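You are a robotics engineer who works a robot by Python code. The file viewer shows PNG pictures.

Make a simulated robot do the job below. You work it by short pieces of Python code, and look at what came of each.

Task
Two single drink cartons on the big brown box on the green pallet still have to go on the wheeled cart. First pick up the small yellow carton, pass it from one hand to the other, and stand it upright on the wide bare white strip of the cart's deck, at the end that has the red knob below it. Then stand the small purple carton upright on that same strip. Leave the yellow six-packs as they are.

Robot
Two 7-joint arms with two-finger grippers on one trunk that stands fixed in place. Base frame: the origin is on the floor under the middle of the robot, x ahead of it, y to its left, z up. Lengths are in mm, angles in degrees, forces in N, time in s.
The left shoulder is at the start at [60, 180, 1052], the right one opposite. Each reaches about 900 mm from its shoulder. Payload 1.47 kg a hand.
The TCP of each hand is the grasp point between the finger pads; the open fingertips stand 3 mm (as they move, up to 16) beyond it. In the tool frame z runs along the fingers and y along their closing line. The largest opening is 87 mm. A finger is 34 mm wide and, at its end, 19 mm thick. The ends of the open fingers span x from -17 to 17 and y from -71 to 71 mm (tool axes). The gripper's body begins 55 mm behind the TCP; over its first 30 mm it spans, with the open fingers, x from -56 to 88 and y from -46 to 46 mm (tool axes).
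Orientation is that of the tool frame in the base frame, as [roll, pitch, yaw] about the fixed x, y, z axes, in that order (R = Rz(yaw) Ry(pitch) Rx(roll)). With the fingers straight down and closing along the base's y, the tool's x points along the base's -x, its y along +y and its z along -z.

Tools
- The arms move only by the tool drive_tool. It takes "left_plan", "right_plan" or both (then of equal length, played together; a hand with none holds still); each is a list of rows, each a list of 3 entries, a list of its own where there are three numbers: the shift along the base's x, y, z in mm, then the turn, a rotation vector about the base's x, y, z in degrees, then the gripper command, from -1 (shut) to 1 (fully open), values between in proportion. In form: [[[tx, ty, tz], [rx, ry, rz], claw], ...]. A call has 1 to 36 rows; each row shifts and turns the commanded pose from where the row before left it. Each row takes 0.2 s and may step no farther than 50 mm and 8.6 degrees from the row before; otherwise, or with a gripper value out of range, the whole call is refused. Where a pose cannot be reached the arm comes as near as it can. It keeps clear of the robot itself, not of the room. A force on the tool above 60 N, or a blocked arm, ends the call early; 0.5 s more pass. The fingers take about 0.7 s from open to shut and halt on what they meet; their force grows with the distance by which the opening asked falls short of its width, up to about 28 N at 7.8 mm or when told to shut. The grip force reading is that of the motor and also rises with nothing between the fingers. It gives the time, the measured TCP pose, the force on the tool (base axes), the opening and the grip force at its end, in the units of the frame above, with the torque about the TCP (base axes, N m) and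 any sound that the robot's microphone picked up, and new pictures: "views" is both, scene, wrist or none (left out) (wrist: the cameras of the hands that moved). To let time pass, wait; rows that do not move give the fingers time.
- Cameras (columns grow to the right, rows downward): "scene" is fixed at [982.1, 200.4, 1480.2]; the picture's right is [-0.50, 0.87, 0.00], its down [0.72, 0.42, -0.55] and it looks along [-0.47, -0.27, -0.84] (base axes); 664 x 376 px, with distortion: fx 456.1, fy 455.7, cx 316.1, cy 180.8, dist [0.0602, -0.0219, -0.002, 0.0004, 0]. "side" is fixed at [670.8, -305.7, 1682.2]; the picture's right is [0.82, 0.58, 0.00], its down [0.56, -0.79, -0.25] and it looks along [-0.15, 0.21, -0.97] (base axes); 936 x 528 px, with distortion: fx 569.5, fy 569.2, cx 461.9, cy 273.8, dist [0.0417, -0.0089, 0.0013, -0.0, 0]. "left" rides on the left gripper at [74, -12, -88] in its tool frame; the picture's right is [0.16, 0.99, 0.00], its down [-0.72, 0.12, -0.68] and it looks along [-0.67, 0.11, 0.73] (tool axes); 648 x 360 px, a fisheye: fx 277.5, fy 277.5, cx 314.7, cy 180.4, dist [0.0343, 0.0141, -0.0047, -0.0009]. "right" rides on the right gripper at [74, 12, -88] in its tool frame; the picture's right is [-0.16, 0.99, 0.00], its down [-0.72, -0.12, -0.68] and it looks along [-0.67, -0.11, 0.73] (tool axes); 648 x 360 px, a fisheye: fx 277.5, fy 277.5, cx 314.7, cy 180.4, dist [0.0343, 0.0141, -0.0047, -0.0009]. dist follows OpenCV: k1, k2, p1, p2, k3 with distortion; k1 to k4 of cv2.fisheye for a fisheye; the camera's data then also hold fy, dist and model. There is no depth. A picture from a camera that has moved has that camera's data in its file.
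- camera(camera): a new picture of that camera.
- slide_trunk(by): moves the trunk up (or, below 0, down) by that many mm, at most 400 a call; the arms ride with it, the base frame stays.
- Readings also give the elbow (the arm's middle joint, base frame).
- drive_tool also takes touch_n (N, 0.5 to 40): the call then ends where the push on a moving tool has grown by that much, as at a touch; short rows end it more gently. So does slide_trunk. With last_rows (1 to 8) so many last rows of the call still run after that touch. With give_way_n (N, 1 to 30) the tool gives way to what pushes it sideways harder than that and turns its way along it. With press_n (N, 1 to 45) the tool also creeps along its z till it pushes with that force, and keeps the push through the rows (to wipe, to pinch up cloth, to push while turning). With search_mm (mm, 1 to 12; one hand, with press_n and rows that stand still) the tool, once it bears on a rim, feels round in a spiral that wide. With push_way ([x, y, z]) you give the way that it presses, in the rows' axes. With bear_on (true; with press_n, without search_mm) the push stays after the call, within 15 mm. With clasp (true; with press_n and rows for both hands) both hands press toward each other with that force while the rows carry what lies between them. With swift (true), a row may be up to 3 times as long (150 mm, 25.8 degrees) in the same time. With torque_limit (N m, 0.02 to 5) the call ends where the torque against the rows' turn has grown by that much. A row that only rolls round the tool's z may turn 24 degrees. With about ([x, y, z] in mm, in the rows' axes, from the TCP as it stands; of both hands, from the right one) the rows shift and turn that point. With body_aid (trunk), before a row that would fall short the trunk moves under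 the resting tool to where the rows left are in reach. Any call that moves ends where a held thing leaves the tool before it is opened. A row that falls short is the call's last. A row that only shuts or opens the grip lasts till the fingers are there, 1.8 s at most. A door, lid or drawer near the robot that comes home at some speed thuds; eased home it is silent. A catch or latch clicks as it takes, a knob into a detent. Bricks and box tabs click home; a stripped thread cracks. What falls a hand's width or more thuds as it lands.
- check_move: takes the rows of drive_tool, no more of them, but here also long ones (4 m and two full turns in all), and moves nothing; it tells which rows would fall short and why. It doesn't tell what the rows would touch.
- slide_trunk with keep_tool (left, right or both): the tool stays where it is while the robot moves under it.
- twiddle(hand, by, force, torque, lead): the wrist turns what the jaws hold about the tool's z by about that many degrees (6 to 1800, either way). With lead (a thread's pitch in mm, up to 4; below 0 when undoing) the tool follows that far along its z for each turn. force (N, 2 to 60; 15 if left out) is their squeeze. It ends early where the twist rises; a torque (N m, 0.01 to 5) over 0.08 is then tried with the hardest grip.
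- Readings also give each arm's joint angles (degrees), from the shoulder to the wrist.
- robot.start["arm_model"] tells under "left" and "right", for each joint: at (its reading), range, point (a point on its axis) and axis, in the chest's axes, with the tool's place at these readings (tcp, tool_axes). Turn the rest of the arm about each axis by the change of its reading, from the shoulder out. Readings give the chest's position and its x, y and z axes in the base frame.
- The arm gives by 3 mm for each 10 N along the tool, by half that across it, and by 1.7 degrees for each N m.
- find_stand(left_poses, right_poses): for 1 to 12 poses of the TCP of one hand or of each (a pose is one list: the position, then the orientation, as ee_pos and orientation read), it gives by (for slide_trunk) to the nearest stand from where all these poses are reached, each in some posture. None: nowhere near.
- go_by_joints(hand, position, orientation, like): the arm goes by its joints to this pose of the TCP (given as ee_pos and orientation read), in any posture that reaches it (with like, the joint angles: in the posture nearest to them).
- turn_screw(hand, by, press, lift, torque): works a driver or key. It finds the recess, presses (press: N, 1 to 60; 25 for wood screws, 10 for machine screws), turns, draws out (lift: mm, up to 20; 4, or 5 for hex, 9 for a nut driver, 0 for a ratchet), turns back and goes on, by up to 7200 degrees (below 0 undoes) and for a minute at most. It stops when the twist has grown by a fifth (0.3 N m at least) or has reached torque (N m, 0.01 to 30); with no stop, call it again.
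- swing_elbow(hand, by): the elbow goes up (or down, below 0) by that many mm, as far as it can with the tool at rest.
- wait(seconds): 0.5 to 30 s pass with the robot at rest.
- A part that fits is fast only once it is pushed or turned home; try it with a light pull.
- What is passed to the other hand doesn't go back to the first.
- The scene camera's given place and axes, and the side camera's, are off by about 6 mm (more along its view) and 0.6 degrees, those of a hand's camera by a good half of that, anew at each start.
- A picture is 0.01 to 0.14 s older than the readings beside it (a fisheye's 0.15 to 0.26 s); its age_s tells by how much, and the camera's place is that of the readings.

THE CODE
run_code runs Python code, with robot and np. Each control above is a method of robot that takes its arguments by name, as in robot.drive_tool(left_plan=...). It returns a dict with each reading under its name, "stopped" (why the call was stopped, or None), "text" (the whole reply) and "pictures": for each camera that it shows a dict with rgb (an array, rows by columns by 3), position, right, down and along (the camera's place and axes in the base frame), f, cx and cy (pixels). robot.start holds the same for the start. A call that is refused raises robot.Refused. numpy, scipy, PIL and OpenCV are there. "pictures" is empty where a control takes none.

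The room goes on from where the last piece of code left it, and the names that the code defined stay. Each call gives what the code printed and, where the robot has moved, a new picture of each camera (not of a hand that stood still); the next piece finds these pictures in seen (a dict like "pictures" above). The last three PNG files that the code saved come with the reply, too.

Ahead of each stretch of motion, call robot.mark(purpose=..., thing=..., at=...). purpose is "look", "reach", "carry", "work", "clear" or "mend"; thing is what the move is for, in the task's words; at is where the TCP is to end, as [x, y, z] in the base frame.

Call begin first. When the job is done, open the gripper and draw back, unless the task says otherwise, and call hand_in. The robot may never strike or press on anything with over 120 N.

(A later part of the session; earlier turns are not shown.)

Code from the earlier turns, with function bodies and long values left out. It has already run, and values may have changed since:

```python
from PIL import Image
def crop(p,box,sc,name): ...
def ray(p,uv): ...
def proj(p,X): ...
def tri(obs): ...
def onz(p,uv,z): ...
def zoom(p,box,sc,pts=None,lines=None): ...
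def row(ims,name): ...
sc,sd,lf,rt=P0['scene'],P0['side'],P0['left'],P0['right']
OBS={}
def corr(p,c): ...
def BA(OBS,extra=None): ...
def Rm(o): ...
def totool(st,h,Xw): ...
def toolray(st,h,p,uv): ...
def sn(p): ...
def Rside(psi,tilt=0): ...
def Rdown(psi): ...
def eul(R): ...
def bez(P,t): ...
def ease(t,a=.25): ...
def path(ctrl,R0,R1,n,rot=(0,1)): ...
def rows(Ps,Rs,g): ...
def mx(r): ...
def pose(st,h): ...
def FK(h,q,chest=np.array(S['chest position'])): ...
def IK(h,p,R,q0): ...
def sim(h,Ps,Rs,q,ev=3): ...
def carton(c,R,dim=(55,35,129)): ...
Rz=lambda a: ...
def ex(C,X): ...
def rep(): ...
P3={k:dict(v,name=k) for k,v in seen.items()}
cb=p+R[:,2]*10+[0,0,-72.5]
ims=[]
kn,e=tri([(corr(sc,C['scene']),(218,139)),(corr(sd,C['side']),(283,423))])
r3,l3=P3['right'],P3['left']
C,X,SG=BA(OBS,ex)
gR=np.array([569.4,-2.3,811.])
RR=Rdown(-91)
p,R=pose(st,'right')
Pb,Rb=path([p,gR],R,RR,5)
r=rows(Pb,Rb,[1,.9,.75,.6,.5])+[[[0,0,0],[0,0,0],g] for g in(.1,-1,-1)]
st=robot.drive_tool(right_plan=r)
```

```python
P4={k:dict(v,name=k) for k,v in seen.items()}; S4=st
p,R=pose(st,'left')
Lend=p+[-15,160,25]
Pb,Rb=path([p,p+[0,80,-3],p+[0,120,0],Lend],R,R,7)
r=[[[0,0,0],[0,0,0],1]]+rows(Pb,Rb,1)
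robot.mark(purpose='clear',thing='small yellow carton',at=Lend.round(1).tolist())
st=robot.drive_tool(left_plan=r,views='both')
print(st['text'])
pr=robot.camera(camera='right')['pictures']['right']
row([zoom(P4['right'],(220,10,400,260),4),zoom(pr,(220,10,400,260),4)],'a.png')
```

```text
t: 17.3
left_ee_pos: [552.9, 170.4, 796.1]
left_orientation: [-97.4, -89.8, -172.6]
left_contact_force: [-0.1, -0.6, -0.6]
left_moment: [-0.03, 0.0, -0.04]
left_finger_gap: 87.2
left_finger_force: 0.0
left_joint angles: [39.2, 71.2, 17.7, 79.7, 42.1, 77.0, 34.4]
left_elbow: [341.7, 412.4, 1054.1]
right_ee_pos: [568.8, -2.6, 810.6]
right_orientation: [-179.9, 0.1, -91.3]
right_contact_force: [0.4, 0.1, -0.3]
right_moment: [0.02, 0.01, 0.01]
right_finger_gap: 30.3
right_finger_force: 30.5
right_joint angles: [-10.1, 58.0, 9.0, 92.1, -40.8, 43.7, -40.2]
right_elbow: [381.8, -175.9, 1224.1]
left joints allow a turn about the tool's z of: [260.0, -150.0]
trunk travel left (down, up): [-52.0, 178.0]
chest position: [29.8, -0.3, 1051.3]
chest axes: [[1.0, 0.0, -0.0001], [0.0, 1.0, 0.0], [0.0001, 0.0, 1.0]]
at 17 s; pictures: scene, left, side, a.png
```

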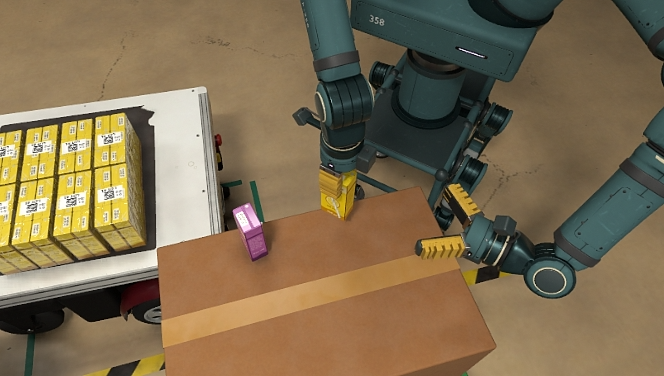

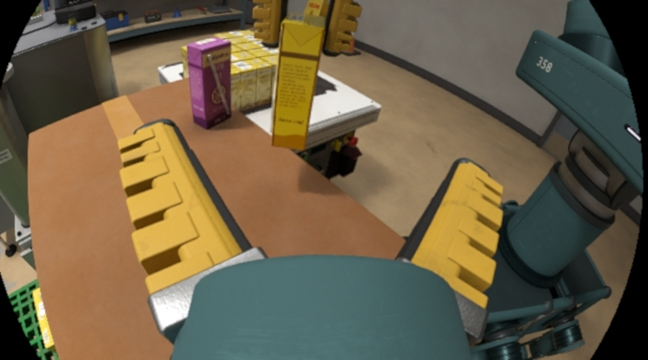

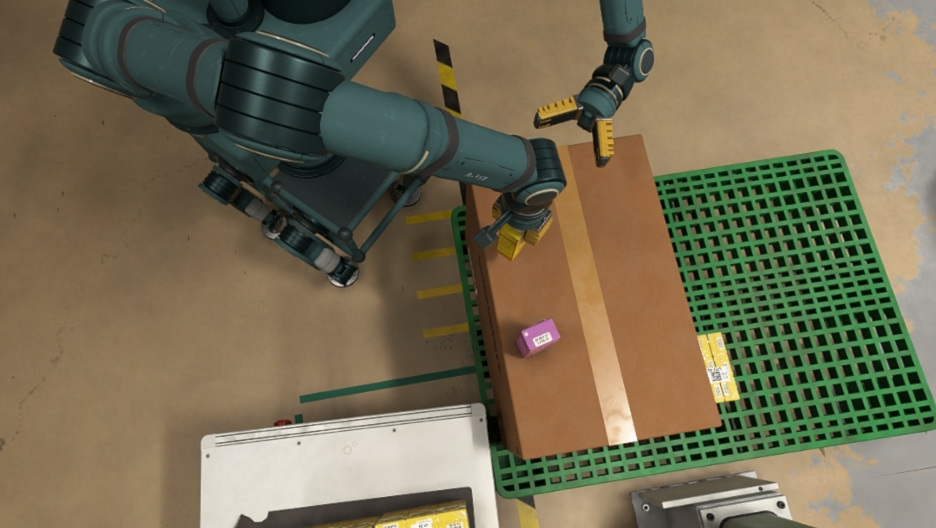

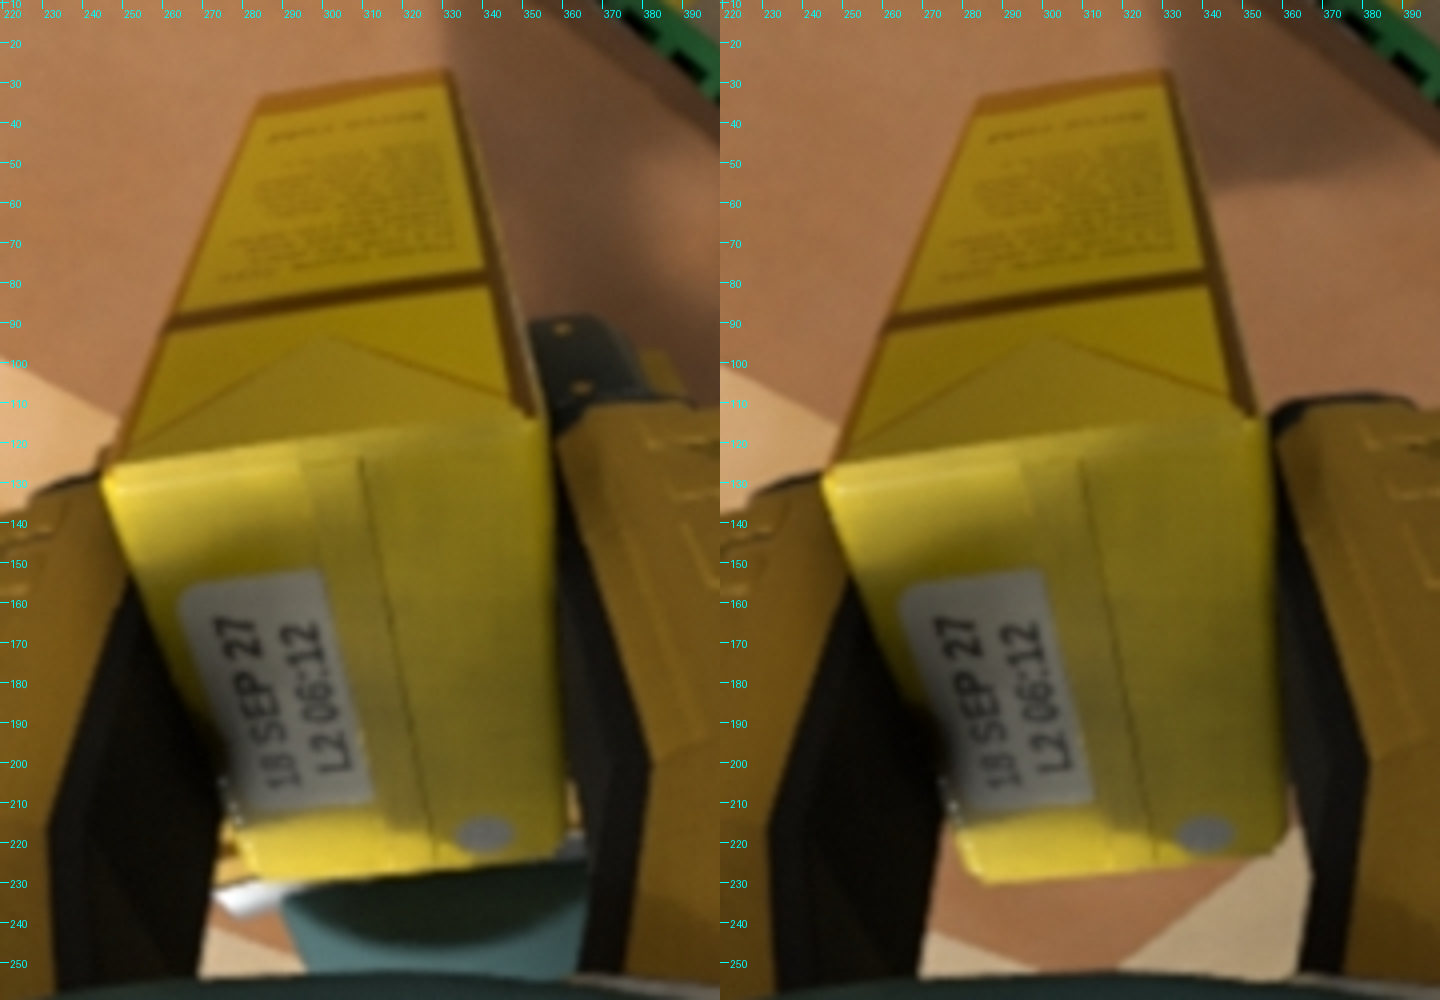

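```python
P5={k:dict(v,name=k) for k,v in seen.items()}; S5=st
m0=X['notch'].copy();ms=(X['matc']-X['notch']);ms[2]=0;ms/=np.linalg.norm(ms);mn=np.array([-ms[1],ms[0],0])
m0[2]=449.5
p,R=pose(st,'right')
q=corr(P5['left'],C['left'])
zoom(P5['left'],(240,0,370,160),6,lines=[proj(q,e) for e in carton(p+[0,-1,-115.2],Rz(-91.3),(54,35,126.5))]).save('a.png')
dY=m0+ms*40+mn*68+[0,0,115.2]; RD=Rdown(-138.3); over=dY+[0,0,14]
Pd,Rd=path([p,p+[-35,-230,15],over+[5,20,220],over],R,RD,22,(0,.85))
r=rows(Pd,Rd,-1);print(dY,mx(r));print(Pd.round(0)[::2])
robot.mark(purpose='carry',thing='small yellow carton',at=dY.round(1).tolist())
st=robot.drive_tool(right_plan=r)
print(st['text'])
```

```text
[ 445.79949534 -588.82954111  564.7       ] (np.float64(42.6), np.float64(2.96))
[[ 569.   -3.  811.]
 [ 566.  -18.  812.]
 [ 559.  -64.  813.]
 [ 545. -139.  814.]
 [ 529. -222.  809.]
 [ 511. -305.  798.]
 [ 493. -386.  779.]
 [ 476. -463.  749.]
 [ 460. -531.  700.]
 [ 449. -574.  638.]
 [ 446. -587.  594.]
 [ 446. -589.  579.]]
t: 22.2
left_ee_pos: [553.1, 170.5, 796.3]
left_orientation: [-80.7, -89.8, 170.6]
left_contact_force: [-0.5, 0.2, -0.4]
left_moment: [-0.03, -0.04, -0.02]
left_finger_gap: 87.2
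left_finger_force: 0.1
left_joint angles: [39.2, 71.3, 17.7, 79.7, 42.1, 77.1, 34.5]
left_elbow: [341.7, 412.4, 1054.1]
right_ee_pos: [445.3, -587.0, 577.6]
right_orientation: [179.9, 0.0, -138.1]
right_contact_force: [0.1, -0.2, -1.3]
right_moment: [0.04, 0.01, 0.0]
right_finger_gap: 30.3
right_finger_force: 30.0
right_joint angles: [52.8, 69.9, 3.2, 66.1, -30.2, 31.5, -69.8]
right_elbow: [274.8, -475.5, 1038.2]
right joints allow a turn about the tool's z of: [290.0, -120.0]
trunk travel left (down, up): [-52.0, 178.0]
chest position: [29.8, -0.4, 1051.3]
chest axes: [[1.0, 0.0, -0.0001], [0.0, 1.0, 0.0001], [0.0001, -0.0001, 1.0]]
at 22 s; pictures: scene, right, left, side, a.png
```

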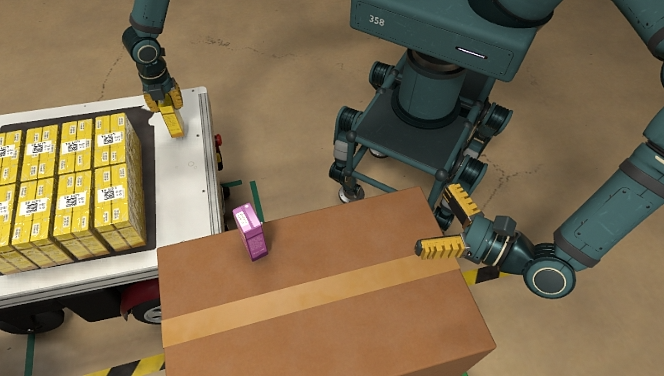

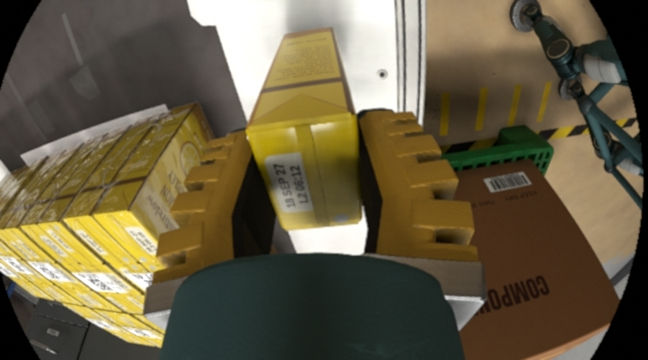

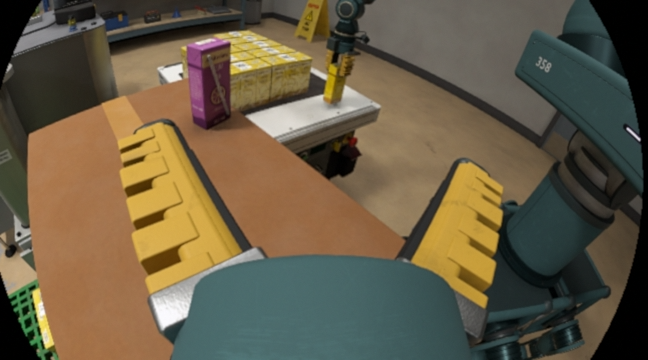

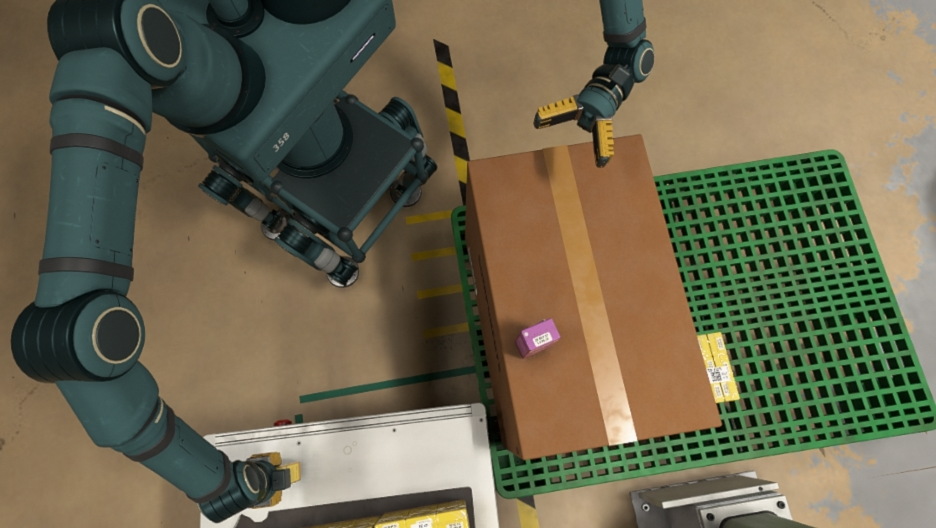

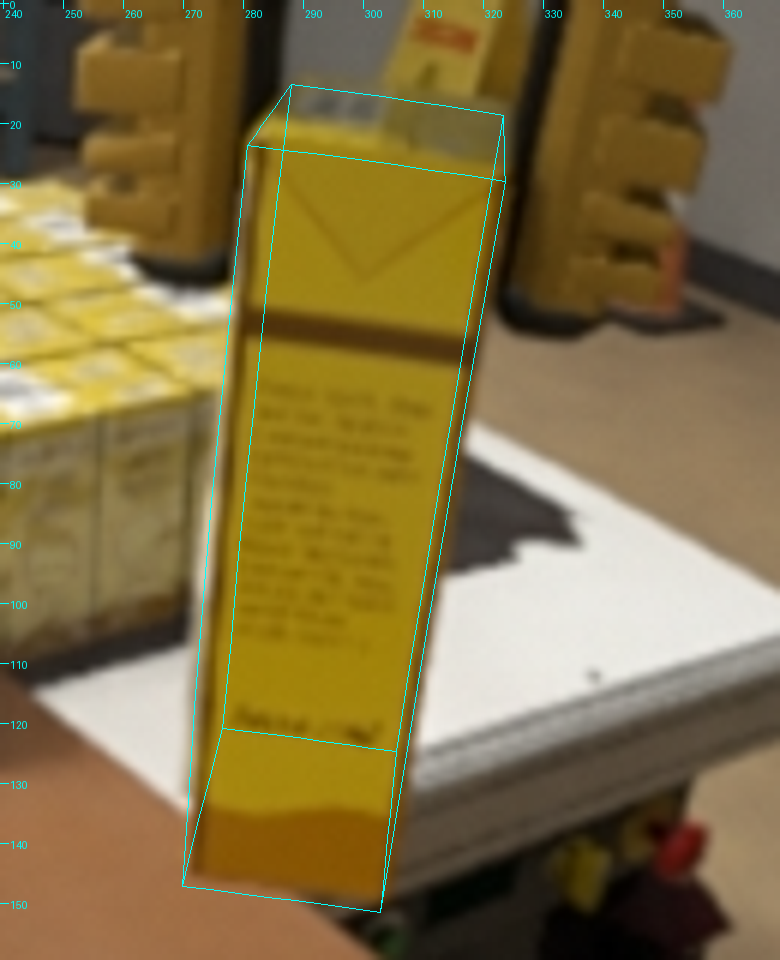

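```python
robot.mark(purpose='carry',thing='small yellow carton',at=dY.round(1).tolist())
r=[[[0,0,-d],[0,0,0],-1] for d in (4,4,2.5,2,2,2,2,2,2)]
st=robot.drive_tool(right_plan=r,touch_n=3)
print(st['stopped']);print(st['text'])
```

```text
stopped in row 7 (right hand): the force on the tool changed by as much as was asked; the commanded pose now lies on the row's line, as far along as the tool got
t: 24.1
left_ee_pos: [553.0, 170.4, 796.3]
left_orientation: [-77.5, -89.9, 167.4]
left_contact_force: [0.3, -0.2, 0.4]
left_moment: [0.0, 0.0, -0.02]
left_finger_gap: 87.2
left_finger_force: 0.2
left_joint angles: [39.2, 71.3, 17.7, 79.7, 42.1, 77.1, 34.5]
left_elbow: [341.7, 412.4, 1054.1]
right_ee_pos: [445.3, -586.8, 565.0]
right_orientation: [179.9, 0.0, -138.1]
right_contact_force: [-0.8, 0.6, -2.1]
right_moment: [0.0, -0.01, 0.02]
right_finger_gap: 30.3
right_finger_force: 30.4
right_joint angles: [53.2, 72.0, 3.3, 63.8, -30.2, 31.6, -70.3]
right_elbow: [274.2, -473.5, 1027.7]
right joints allow a turn about the tool's z of: [290.0, -120.0]
trunk travel left (down, up): [-52.0, 178.0]
chest position: [29.7, -0.4, 1051.3]
chest axes: [[1.0, 0.0, 0.0], [0.0, 1.0, 0.0001], [0.0, -0.0001, 1.0]]
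stopped in row 7 (right hand): the force on the tool changed by as much as was asked; the commanded pose now lies on the row's line, as far along as the tool got
at 24 s; pictures: scene, right, left, side
```

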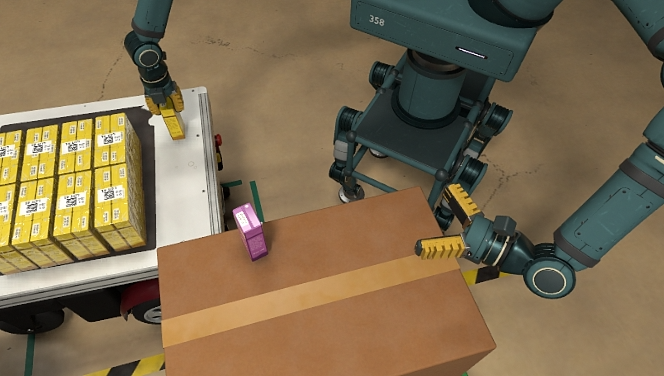

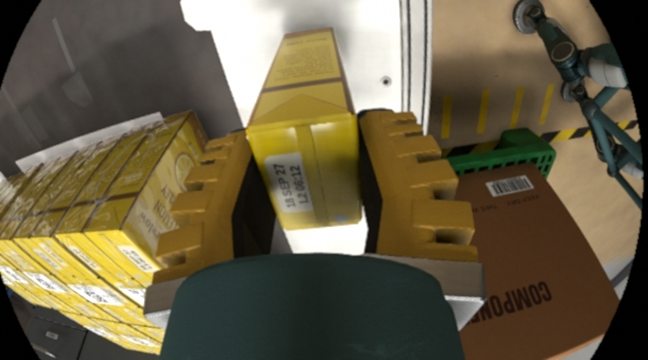

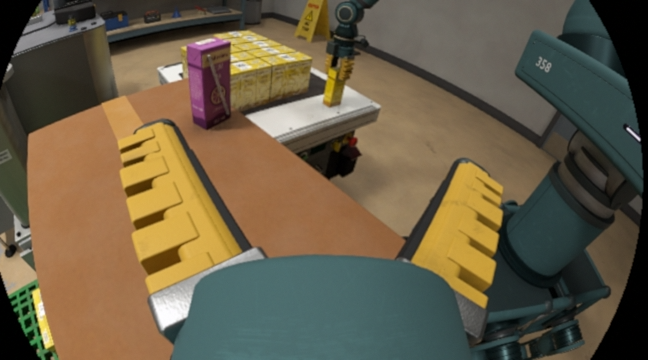

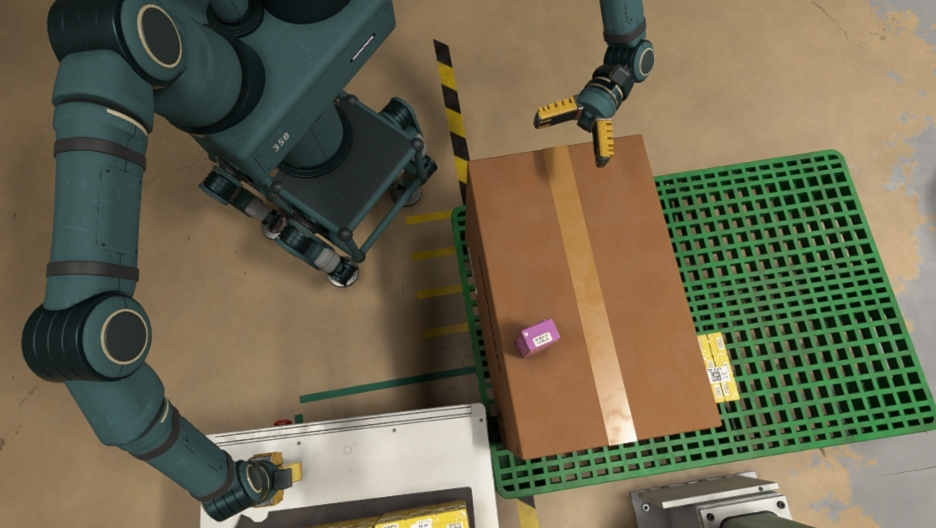

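```python
p,R=pose(st,'right')
Z=[0,0,0]
robot.mark(purpose='clear',thing='small yellow carton',at=(p+[0,0,50]).round(1).tolist())
r=[[[0,0,-1.5],Z,-1],[Z,Z,-.15],[Z,Z,.6]]+[[[0,0,d],Z,.6] for d in (7,18,26)]
st=robot.drive_tool(right_plan=r,views='wrist')
print(st['text']);Image.fromarray(st['pictures']['right']['rgb']).save('a.png')
assert st['stopped'] is None
p,R=pose(st,'right')
gP=np.array([697,-120,739.]);RP=Rdown(-121.6);preP=gP+[0,0,55]
Pd,Rd=path([p,p+[20,40,140],preP+[-55,-100,85],preP],R,RP,17)
r=rows(Pd,Rd,.6);print(mx(r));print(Pd.round(0))
robot.mark(purpose='reach',thing='small purple carton',at=gP.tolist())
st=robot.drive_tool(right_plan=r)
print(st['text'])
```

```text
t: 26.8
left_ee_pos: [553.1, 170.5, 796.2]
left_orientation: [-76.3, -89.8, 166.2]
left_contact_force: [-0.2, 0.0, -0.6]
left_moment: [0.01, -0.01, -0.01]
left_finger_gap: 87.2
left_finger_force: 0.1
left_joint angles: [39.2, 71.3, 17.7, 79.6, 42.1, 77.1, 34.5]
left_elbow: [341.7, 412.4, 1054.1]
right_ee_pos: [447.5, -587.9, 612.4]
right_orientation: [180.0, 0.0, -138.1]
right_contact_force: [-0.7, 0.5, 0.9]
right_moment: [0.0, -0.02, 0.0]
right_finger_gap: 71.2
right_finger_force: 2.5
right_joint angles: [52.2, 64.6, 3.2, 71.1, -29.9, 31.9, -69.3]
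right_elbow: [270.7, -476.8, 1073.3]
right joints allow a turn about the tool's z of: [300.0, -120.0]
trunk travel left (down, up): [-52.0, 178.0]
chest position: [29.8, -0.4, 1051.3]
chest axes: [[1.0, 0.0, -0.0001], [0.0, 1.0, 0.0001], [0.0001, -0.0001, 1.0]]
(np.float64(47.5), np.float64(1.14))
[[ 448. -588.  612.]
 [ 448. -586.  618.]
 [ 452. -580.  633.]
 [ 459. -566.  656.]
 [ 471. -542.  684.]
 [ 488. -510.  714.]
 [ 507. -474.  739.]
 [ 527. -437.  760.]
 [ 548. -398.  779.]
 [ 569. -359.  794.]
 [ 590. -318.  807.]
 [ 612. -277.  816.]
 [ 635. -235.  821.]
 [ 657. -194.  821.]
 [ 675. -160.  814.]
 [ 688. -137.  805.]
 [ 695. -124.  797.]
 [ 697. -120.  794.]]
t: 30.5
left_ee_pos: [553.0, 170.6, 796.4]
left_orientation: [-81.0, -89.8, 171.0]
left_contact_force: [0.2, 0.0, 0.0]
left_moment: [-0.01, -0.02, 0.0]
left_finger_gap: 87.2
left_finger_force: 0.0
left_joint angles: [39.1, 71.3, 17.7, 79.7, 42.1, 77.1, 34.5]
left_elbow: [341.7, 412.4, 1054.1]
right_ee_pos: [693.9, -121.2, 796.3]
right_orientation: [-180.0, 0.1, -121.9]
right_contact_force: [0.1, -0.4, 0.0]
right_moment: [-0.05, 0.02, 0.01]
right_finger_gap: 71.2
right_finger_force: 2.6
right_joint angles: [-1.0, 67.8, 4.1, 61.5, -29.3, 55.5, -37.7]
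right_elbow: [412.3, -207.0, 1152.3]
right joints allow a turn about the tool's z of: [240.0, -150.0]
trunk travel left (down, up): [-52.0, 178.0]
chest position: [29.7, -0.3, 1051.3]
chest axes: [[1.0, 0.0, 0.0], [0.0, 1.0, 0.0], [0.0, 0.0, 1.0]]
at 31 s; pictures: scene, right, left, side, a.png
```

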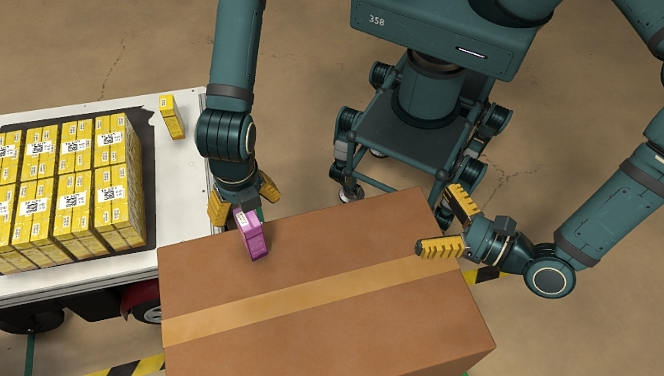

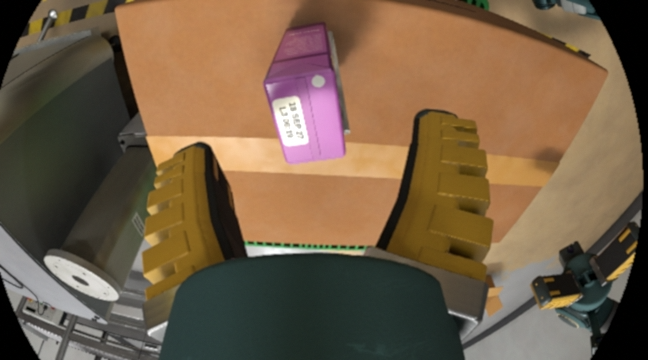

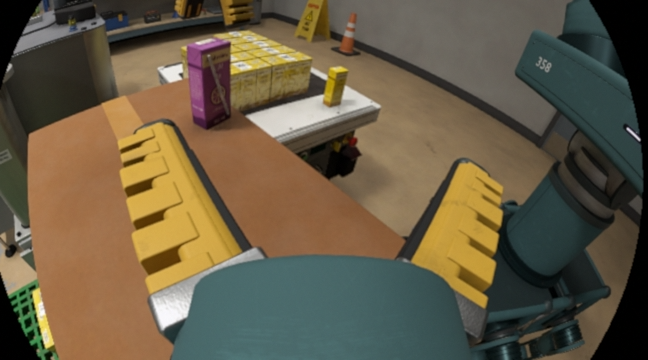

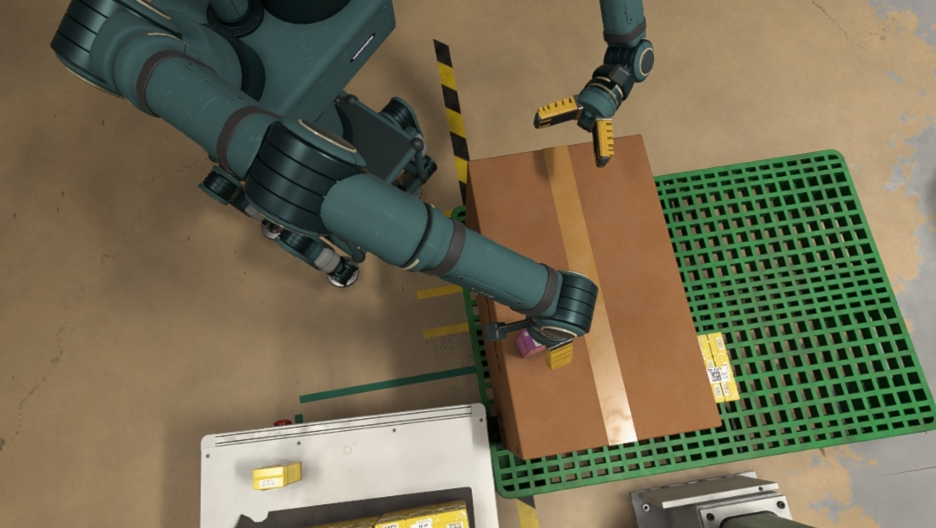

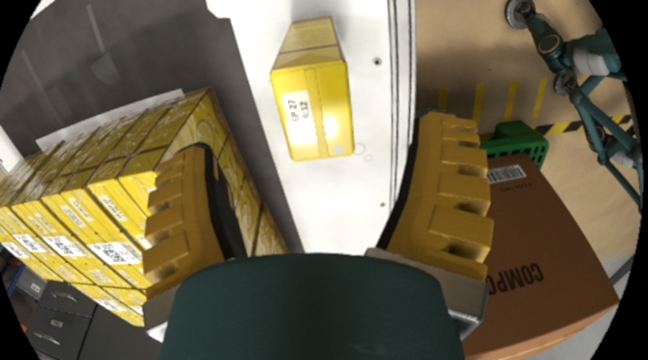

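```python
P6={k:dict(v,name=k) for k,v in seen.items()}
q=corr(P6['right'],C['right'])
zoom(P6['right'],(250,10,370,175),6,lines=[proj(q,e) for e in carton([697,-120,630.5],Rz(58.4),(54,35,126.5))]).save('a.png')
T=np.array([onz(q,uv,757) for uv in [(332,69),(263,79),(286,165),(346,157)]]);print(T.round(1),T.mean(0))
```

```text
[[ 670.4 -132.2  757. ]
 [ 698.4 -150.5  757. ]
 [ 728.2 -104.3  757. ]
 [ 697.7  -85.7  757. ]] [ 698.66520862 -118.1667527   757.        ]
at 31 s; pictures: a.png
```

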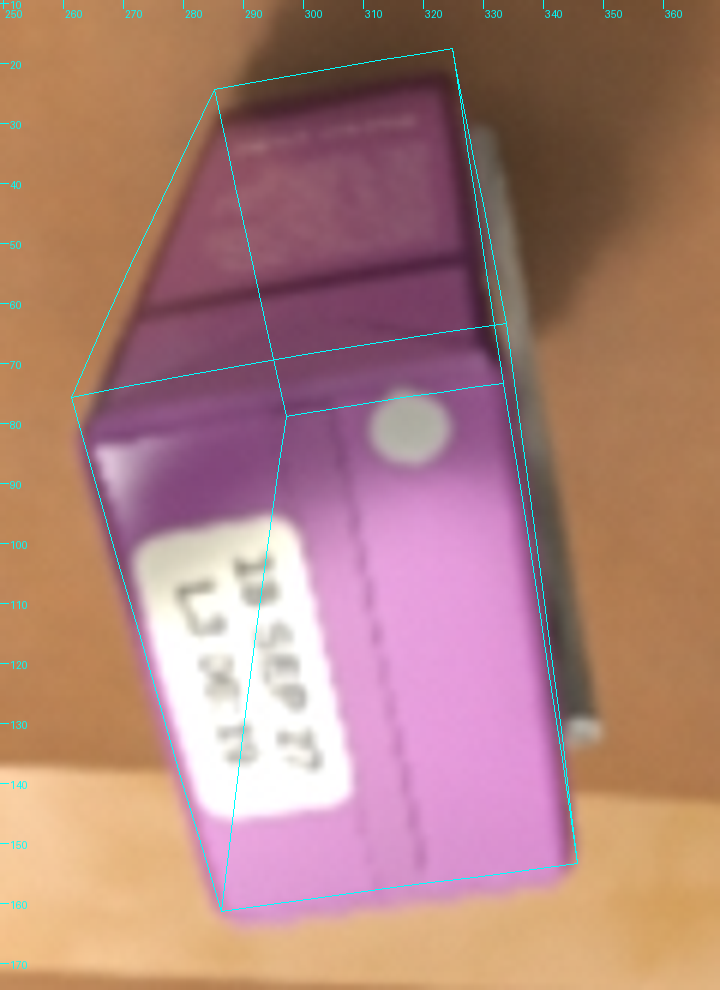

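```python
gP=np.array([698,-119,739.])
p,R=pose(st,'right')
Pb,Rb=path([p,gP+[0,0,25],gP],R,RP,5)
r=rows(Pb,Rb,[.6,.6,.6,.6,.5])+[[Z,Z,g] for g in(.1,-1,-1)]
robot.mark(purpose='reach',thing='small purple carton',at=gP.tolist())
st=robot.drive_tool(right_plan=r)
print(st['text'])
```

```text
t: 33.0
left_ee_pos: [552.9, 170.5, 796.4]
left_orientation: [-77.2, -89.6, 167.3]
left_contact_force: [0.6, 0.0, -0.2]
left_mean force: [-0.5, 0.41, -0.2]
left_moment: [-0.02, -0.02, -0.03]
left_finger_gap: 87.2
left_finger_force: 0.1
left_joint angles: [39.1, 71.3, 17.7, 79.6, 42.1, 77.1, 34.5]
left_elbow: [341.7, 412.4, 1054.1]
right_ee_pos: [699.3, -117.9, 739.7]
right_orientation: [179.9, 0.0, -121.3]
right_contact_force: [-1.7, -0.1, 1.6]
right_mean force: [-1.07, 0.38, 1.75]
right_moment: [0.02, 0.01, 0.0]
right_finger_gap: 34.7
right_finger_force: 29.5
right_joint angles: [0.2, 75.3, 3.7, 55.4, -29.7, 53.7, -39.1]
right_elbow: [423.5, -197.5, 1105.9]
right joints allow a turn about the tool's z of: [240.0, -140.0]
trunk travel left (down, up): [-52.0, 178.0]
chest position: [29.5, -0.3, 1051.3]
chest axes: [[1.0, 0.0, 0.0002], [0.0, 1.0, 0.0], [-0.0002, 0.0, 1.0]]
at 33 s; pictures: scene, right, left, side
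```

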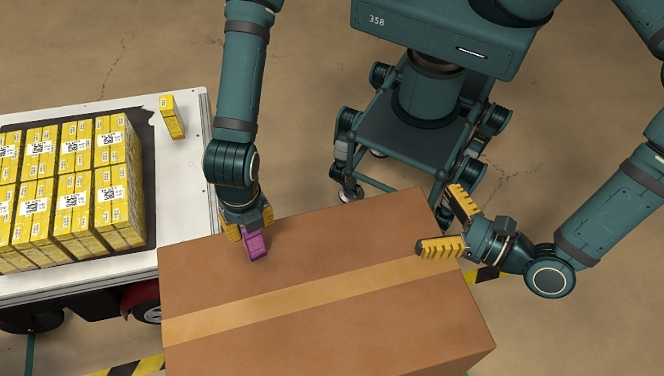

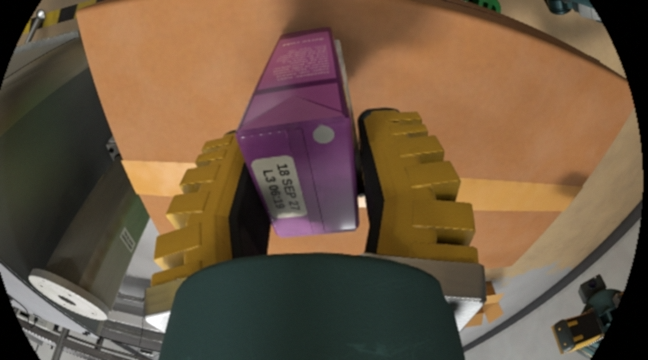

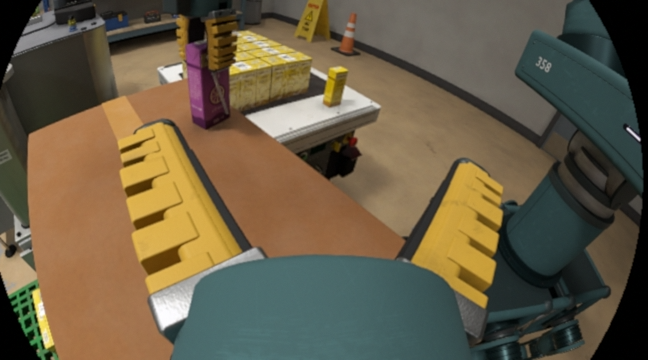

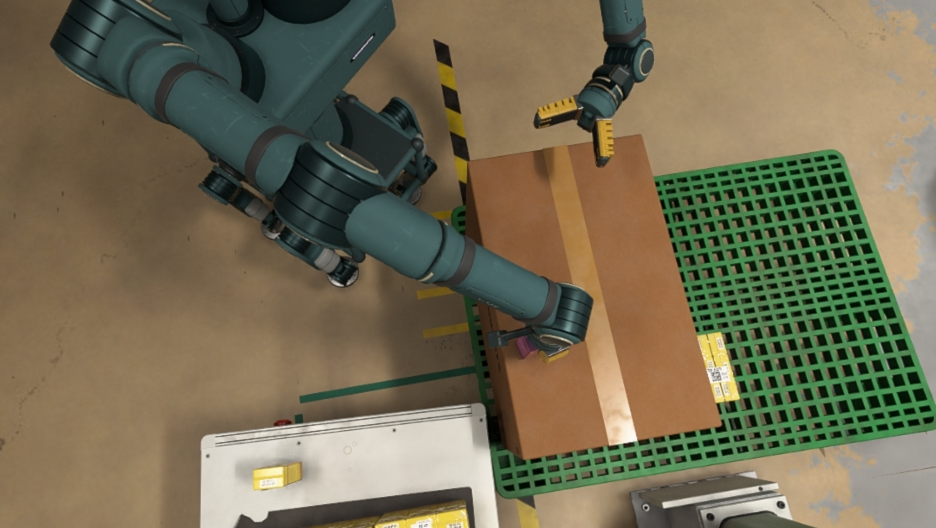

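```python
P7={k:dict(v,name=k) for k,v in seen.items()}; S7=st
p,R=pose(st,'right')
dP=m0+ms*160+mn*69+[0,0,108.7]; over=dP+[0,0,13]
Pd,Rd=path([p,p+[0,0,90],p+[-90,-220,40],over+[0,0,150],over],R,RD,19,(.12,.85))
r=rows(Pd,Rd,-1);print(dP,mx(r));print(Pd.round(0))
ck=robot.check_move(right_plan=r)['text'];print(ck)
assert 'every row' in ck
robot.mark(purpose='carry',thing='small purple carton',at=dP.round(1).tolist())
st=robot.drive_tool(right_plan=r)
print(st['text'])
```

```text
[ 534.79247727 -508.32333533  558.2       ] (np.float64(38.2), np.float64(1.44))
[[ 699. -118.  740.]
 [ 699. -118.  744.]
 [ 698. -121.  755.]
 [ 693. -133.  770.]
 [ 683. -157.  781.]
 [ 670. -190.  785.]
 [ 655. -225.  783.]
 [ 640. -260.  778.]
 [ 626. -295.  770.]
 [ 612. -329.  760.]
 [ 598. -362.  747.]
 [ 584. -394.  732.]
 [ 571. -425.  713.]
 [ 559. -453.  691.]
 [ 548. -478.  664.]
 [ 540. -496.  633.]
 [ 537. -504.  607.]
 [ 535. -508.  587.]
 [ 535. -508.  575.]
 [ 535. -508.  571.]]
every row is in reach
t: 37.3
left_ee_pos: [553.2, 170.4, 796.3]
left_orientation: [-82.7, -89.7, 172.6]
left_contact_force: [-0.2, -0.1, 0.0]
left_moment: [0.0, 0.02, -0.01]
left_finger_gap: 87.2
left_finger_force: 0.1
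left_joint angles: [39.1, 71.3, 17.7, 79.7, 42.1, 77.1, 34.5]
left_elbow: [341.7, 412.4, 1054.1]
right_ee_pos: [533.3, -507.9, 569.2]
right_orientation: [-180.0, -0.1, -138.4]
right_contact_force: [0.7, 0.1, -2.4]
right_moment: [0.0, 0.0, 0.0]
right_finger_gap: 34.5
right_finger_force: 30.3
right_joint angles: [41.6, 75.9, 2.0, 59.4, -30.5, 34.9, -59.2]
right_elbow: [332.4, -425.2, 1019.8]
right joints allow a turn about the tool's z of: [280.0, -130.0]
trunk travel left (down, up): [-52.0, 178.0]
chest position: [29.9, -0.5, 1051.2]
chest axes: [[1.0, 0.0, -0.0002], [0.0, 1.0, 0.0002], [0.0002, -0.0002, 1.0]]
at 37 s; pictures: scene, right, left, side
```

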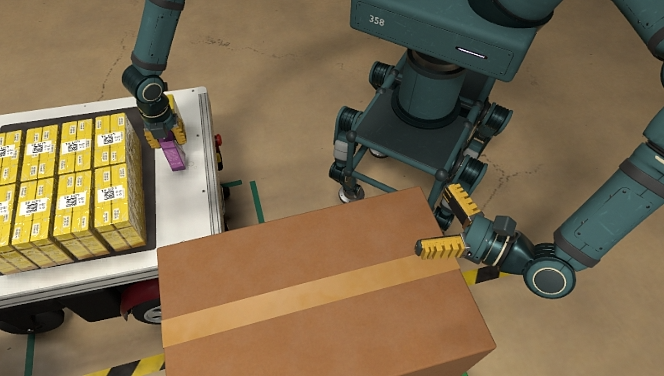

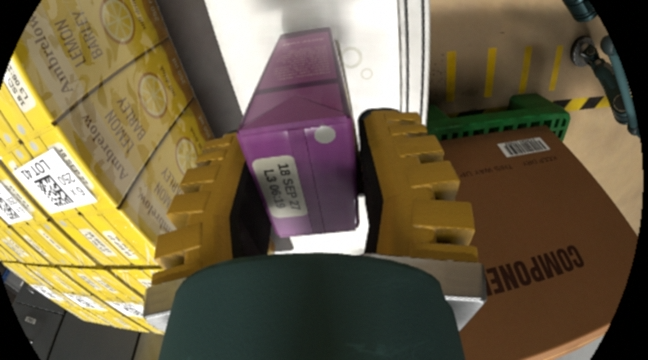

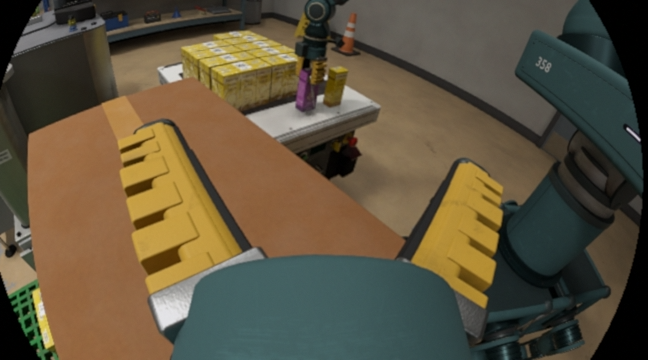

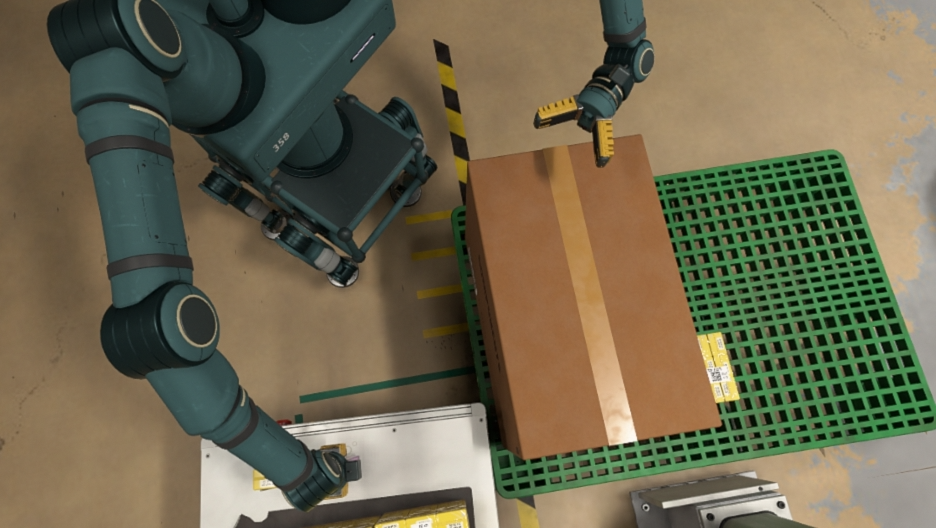

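```python
robot.mark(purpose='carry',thing='small purple carton',at=dP.round(1).tolist())
r=[[[0,0,-d],[0,0,0],-1] for d in (4,3,2.5,2,2,2,2,2)]
st=robot.drive_tool(right_plan=r,touch_n=3)
print(st['stopped']);print(st['right_ee_pos'],st['right_contact_force'],st['right_moment'],st['right_finger_gap'])
```

```text
stopped in row 6 (right hand): the force on the tool changed by as much as was asked; the commanded pose now lies on the row's line, as far along as the tool got
[535.1, -507.5, 560.3] [0.3, 0.3, -1.4] [0.05, 0.0, -0.01] 34.5
at 39 s; pictures: scene, right, left, side
```

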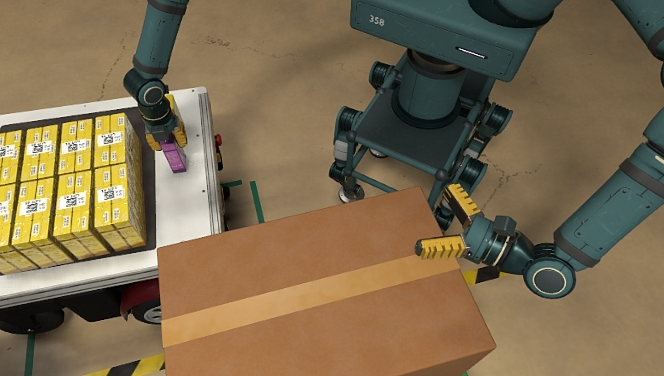

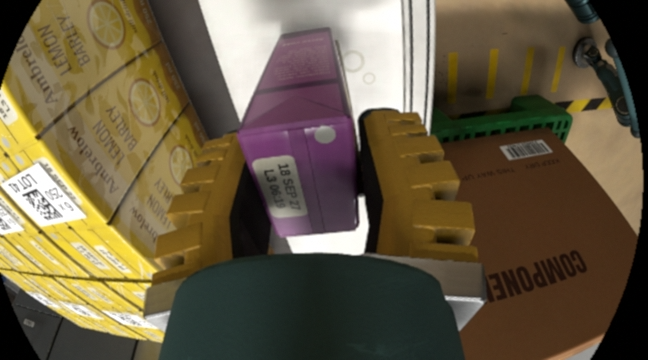

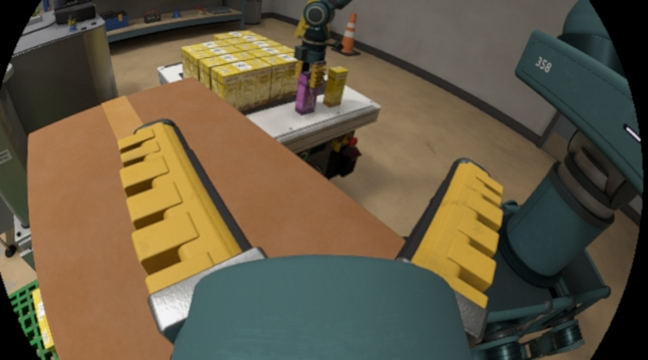

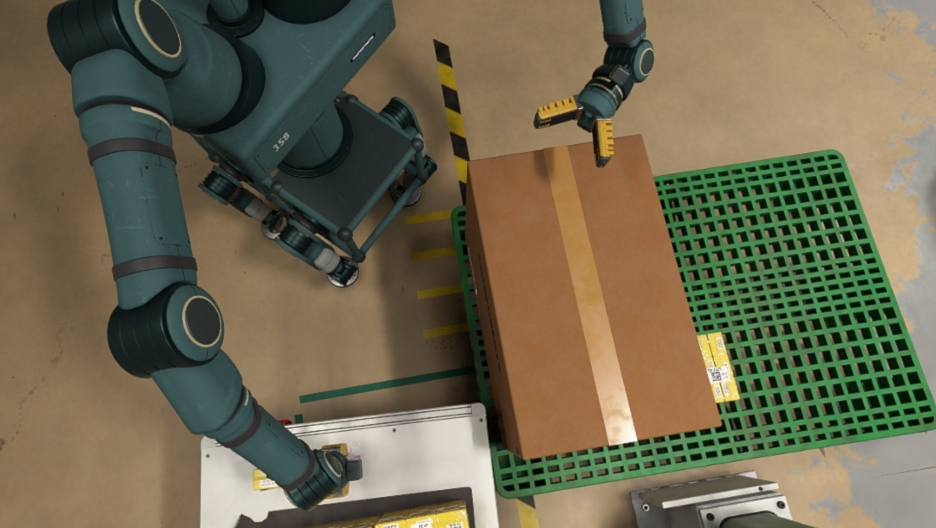

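```python
p,R=pose(st,'right')
end=p+[-70,90,220]
Pd,Rd=path([p,p+[0,0,110],p+[-10,15,170],end],R,R,9)
robot.mark(purpose='clear',thing='small purple carton',at=end.round(1).tolist())
r=[[[0,0,-1.8],Z,-1],[Z,Z,-.05],[Z,Z,.6]]+rows(Pd,Rd,[.6,.6,.6,.8,1,1,1,1,1])
st=robot.drive_tool(right_plan=r,views='both')
print(st['text'])
F={k:robot.camera(camera=k)['pictures'][k] for k in('scene','side')}
row([zoom(sc,(0,75,250,290),3.6),zoom(F['scene'],(0,75,250,290),3.6)],'a.png')
```

```text
t: 42.6
left_ee_pos: [553.0, 170.5, 796.3]
left_orientation: [-77.3, -89.8, 167.0]
left_contact_force: [0.4, 0.7, -0.1]
left_moment: [0.0, 0.04, 0.01]
left_finger_gap: 87.2
left_finger_force: 0.0
left_joint angles: [39.2, 71.3, 17.7, 79.7, 42.1, 77.1, 34.5]
left_elbow: [341.7, 412.4, 1054.1]
right_ee_pos: [464.7, -417.4, 775.8]
right_orientation: [-179.7, 0.0, -138.4]
right_contact_force: [0.2, -0.9, 0.4]
right_moment: [0.01, -0.01, 0.0]
right_finger_gap: 86.9
right_finger_force: 0.1
right_joint angles: [28.2, 38.8, -4.7, 107.4, -33.1, 26.6, -44.3]
right_elbow: [285.2, -386.7, 1253.8]
right joints allow a turn about the tool's z of: [300.0, -150.0]
trunk travel left (down, up): [-52.0, 178.0]
chest position: [29.7, -0.3, 1051.2]
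chest axes: [[1.0, 0.0, 0.0], [0.0, 1.0, 0.0001], [0.0, -0.0001, 1.0]]
at 43 s; pictures: scene, right, side, a.png
```

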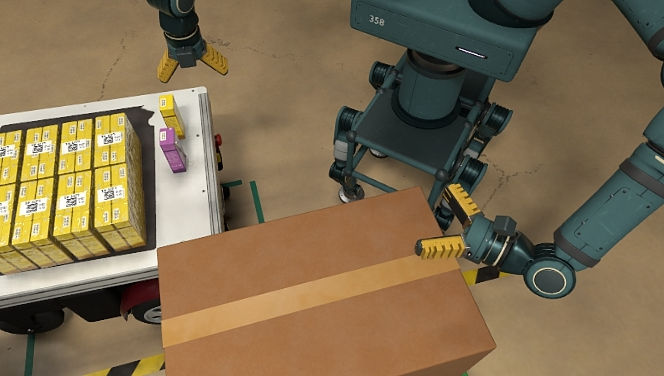

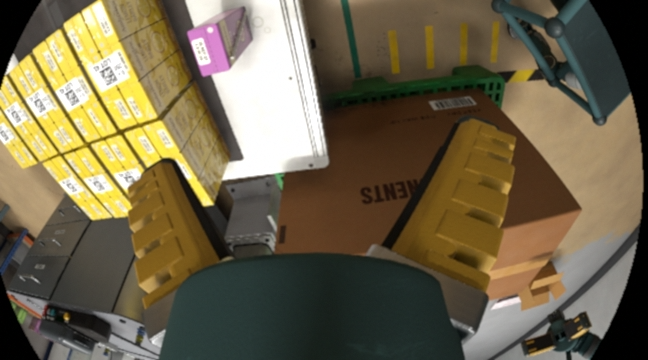

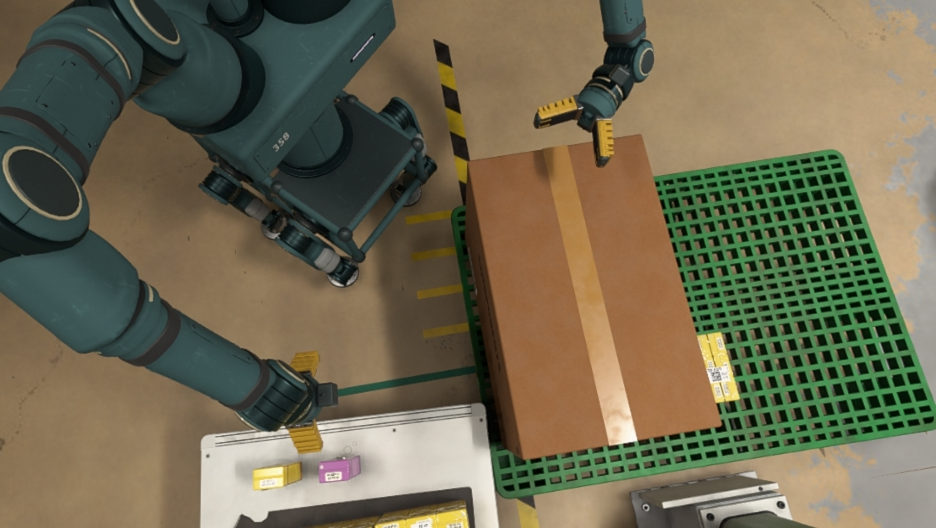

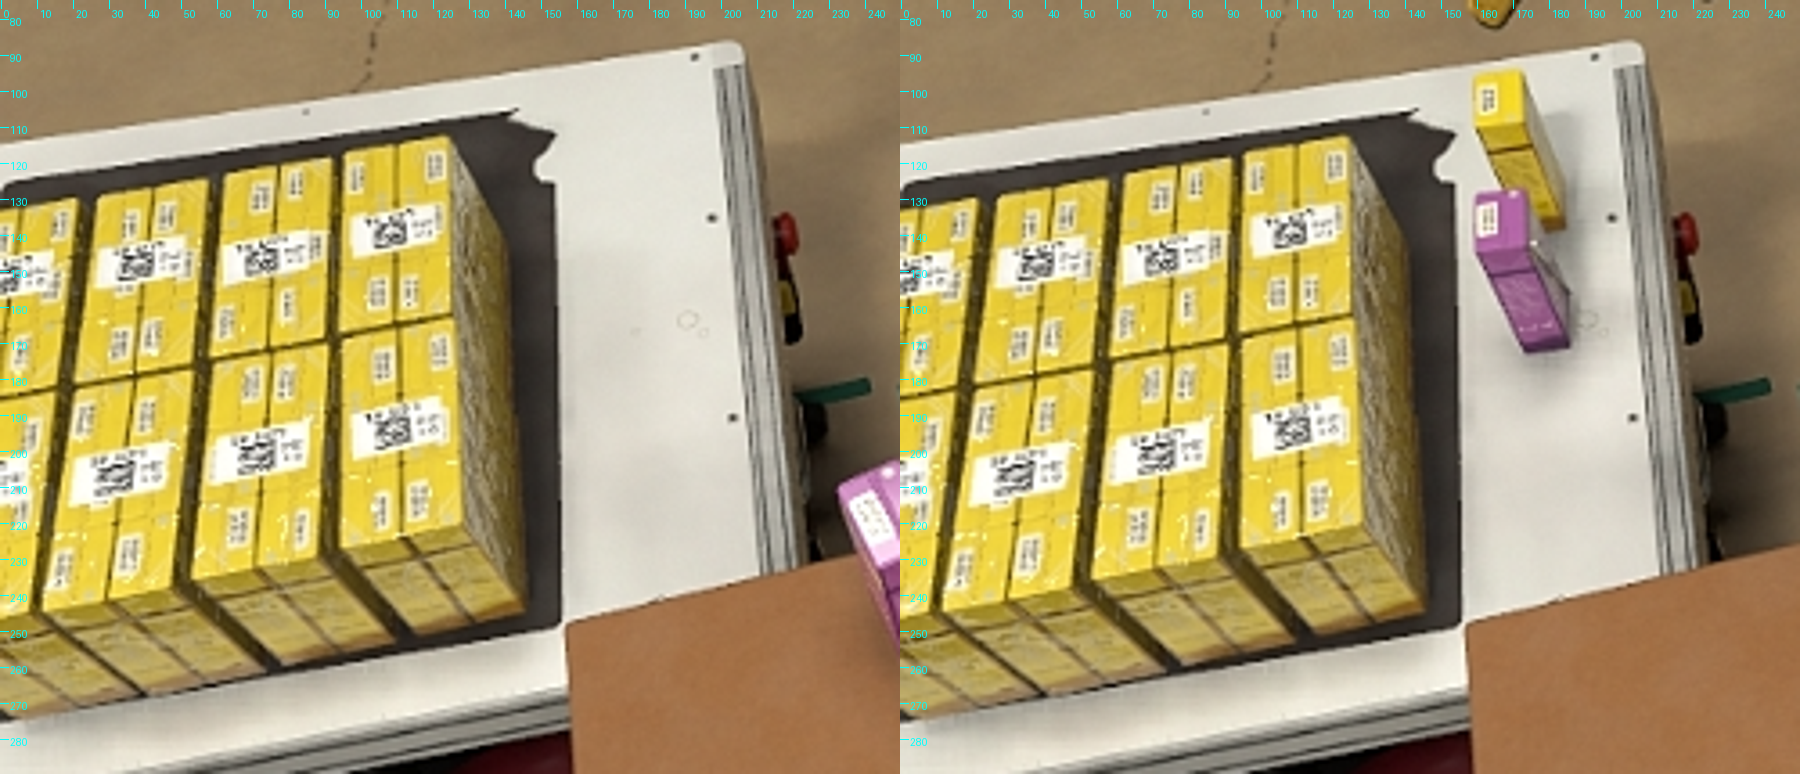

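Request:
hand_in()

```text
Handed in.
```

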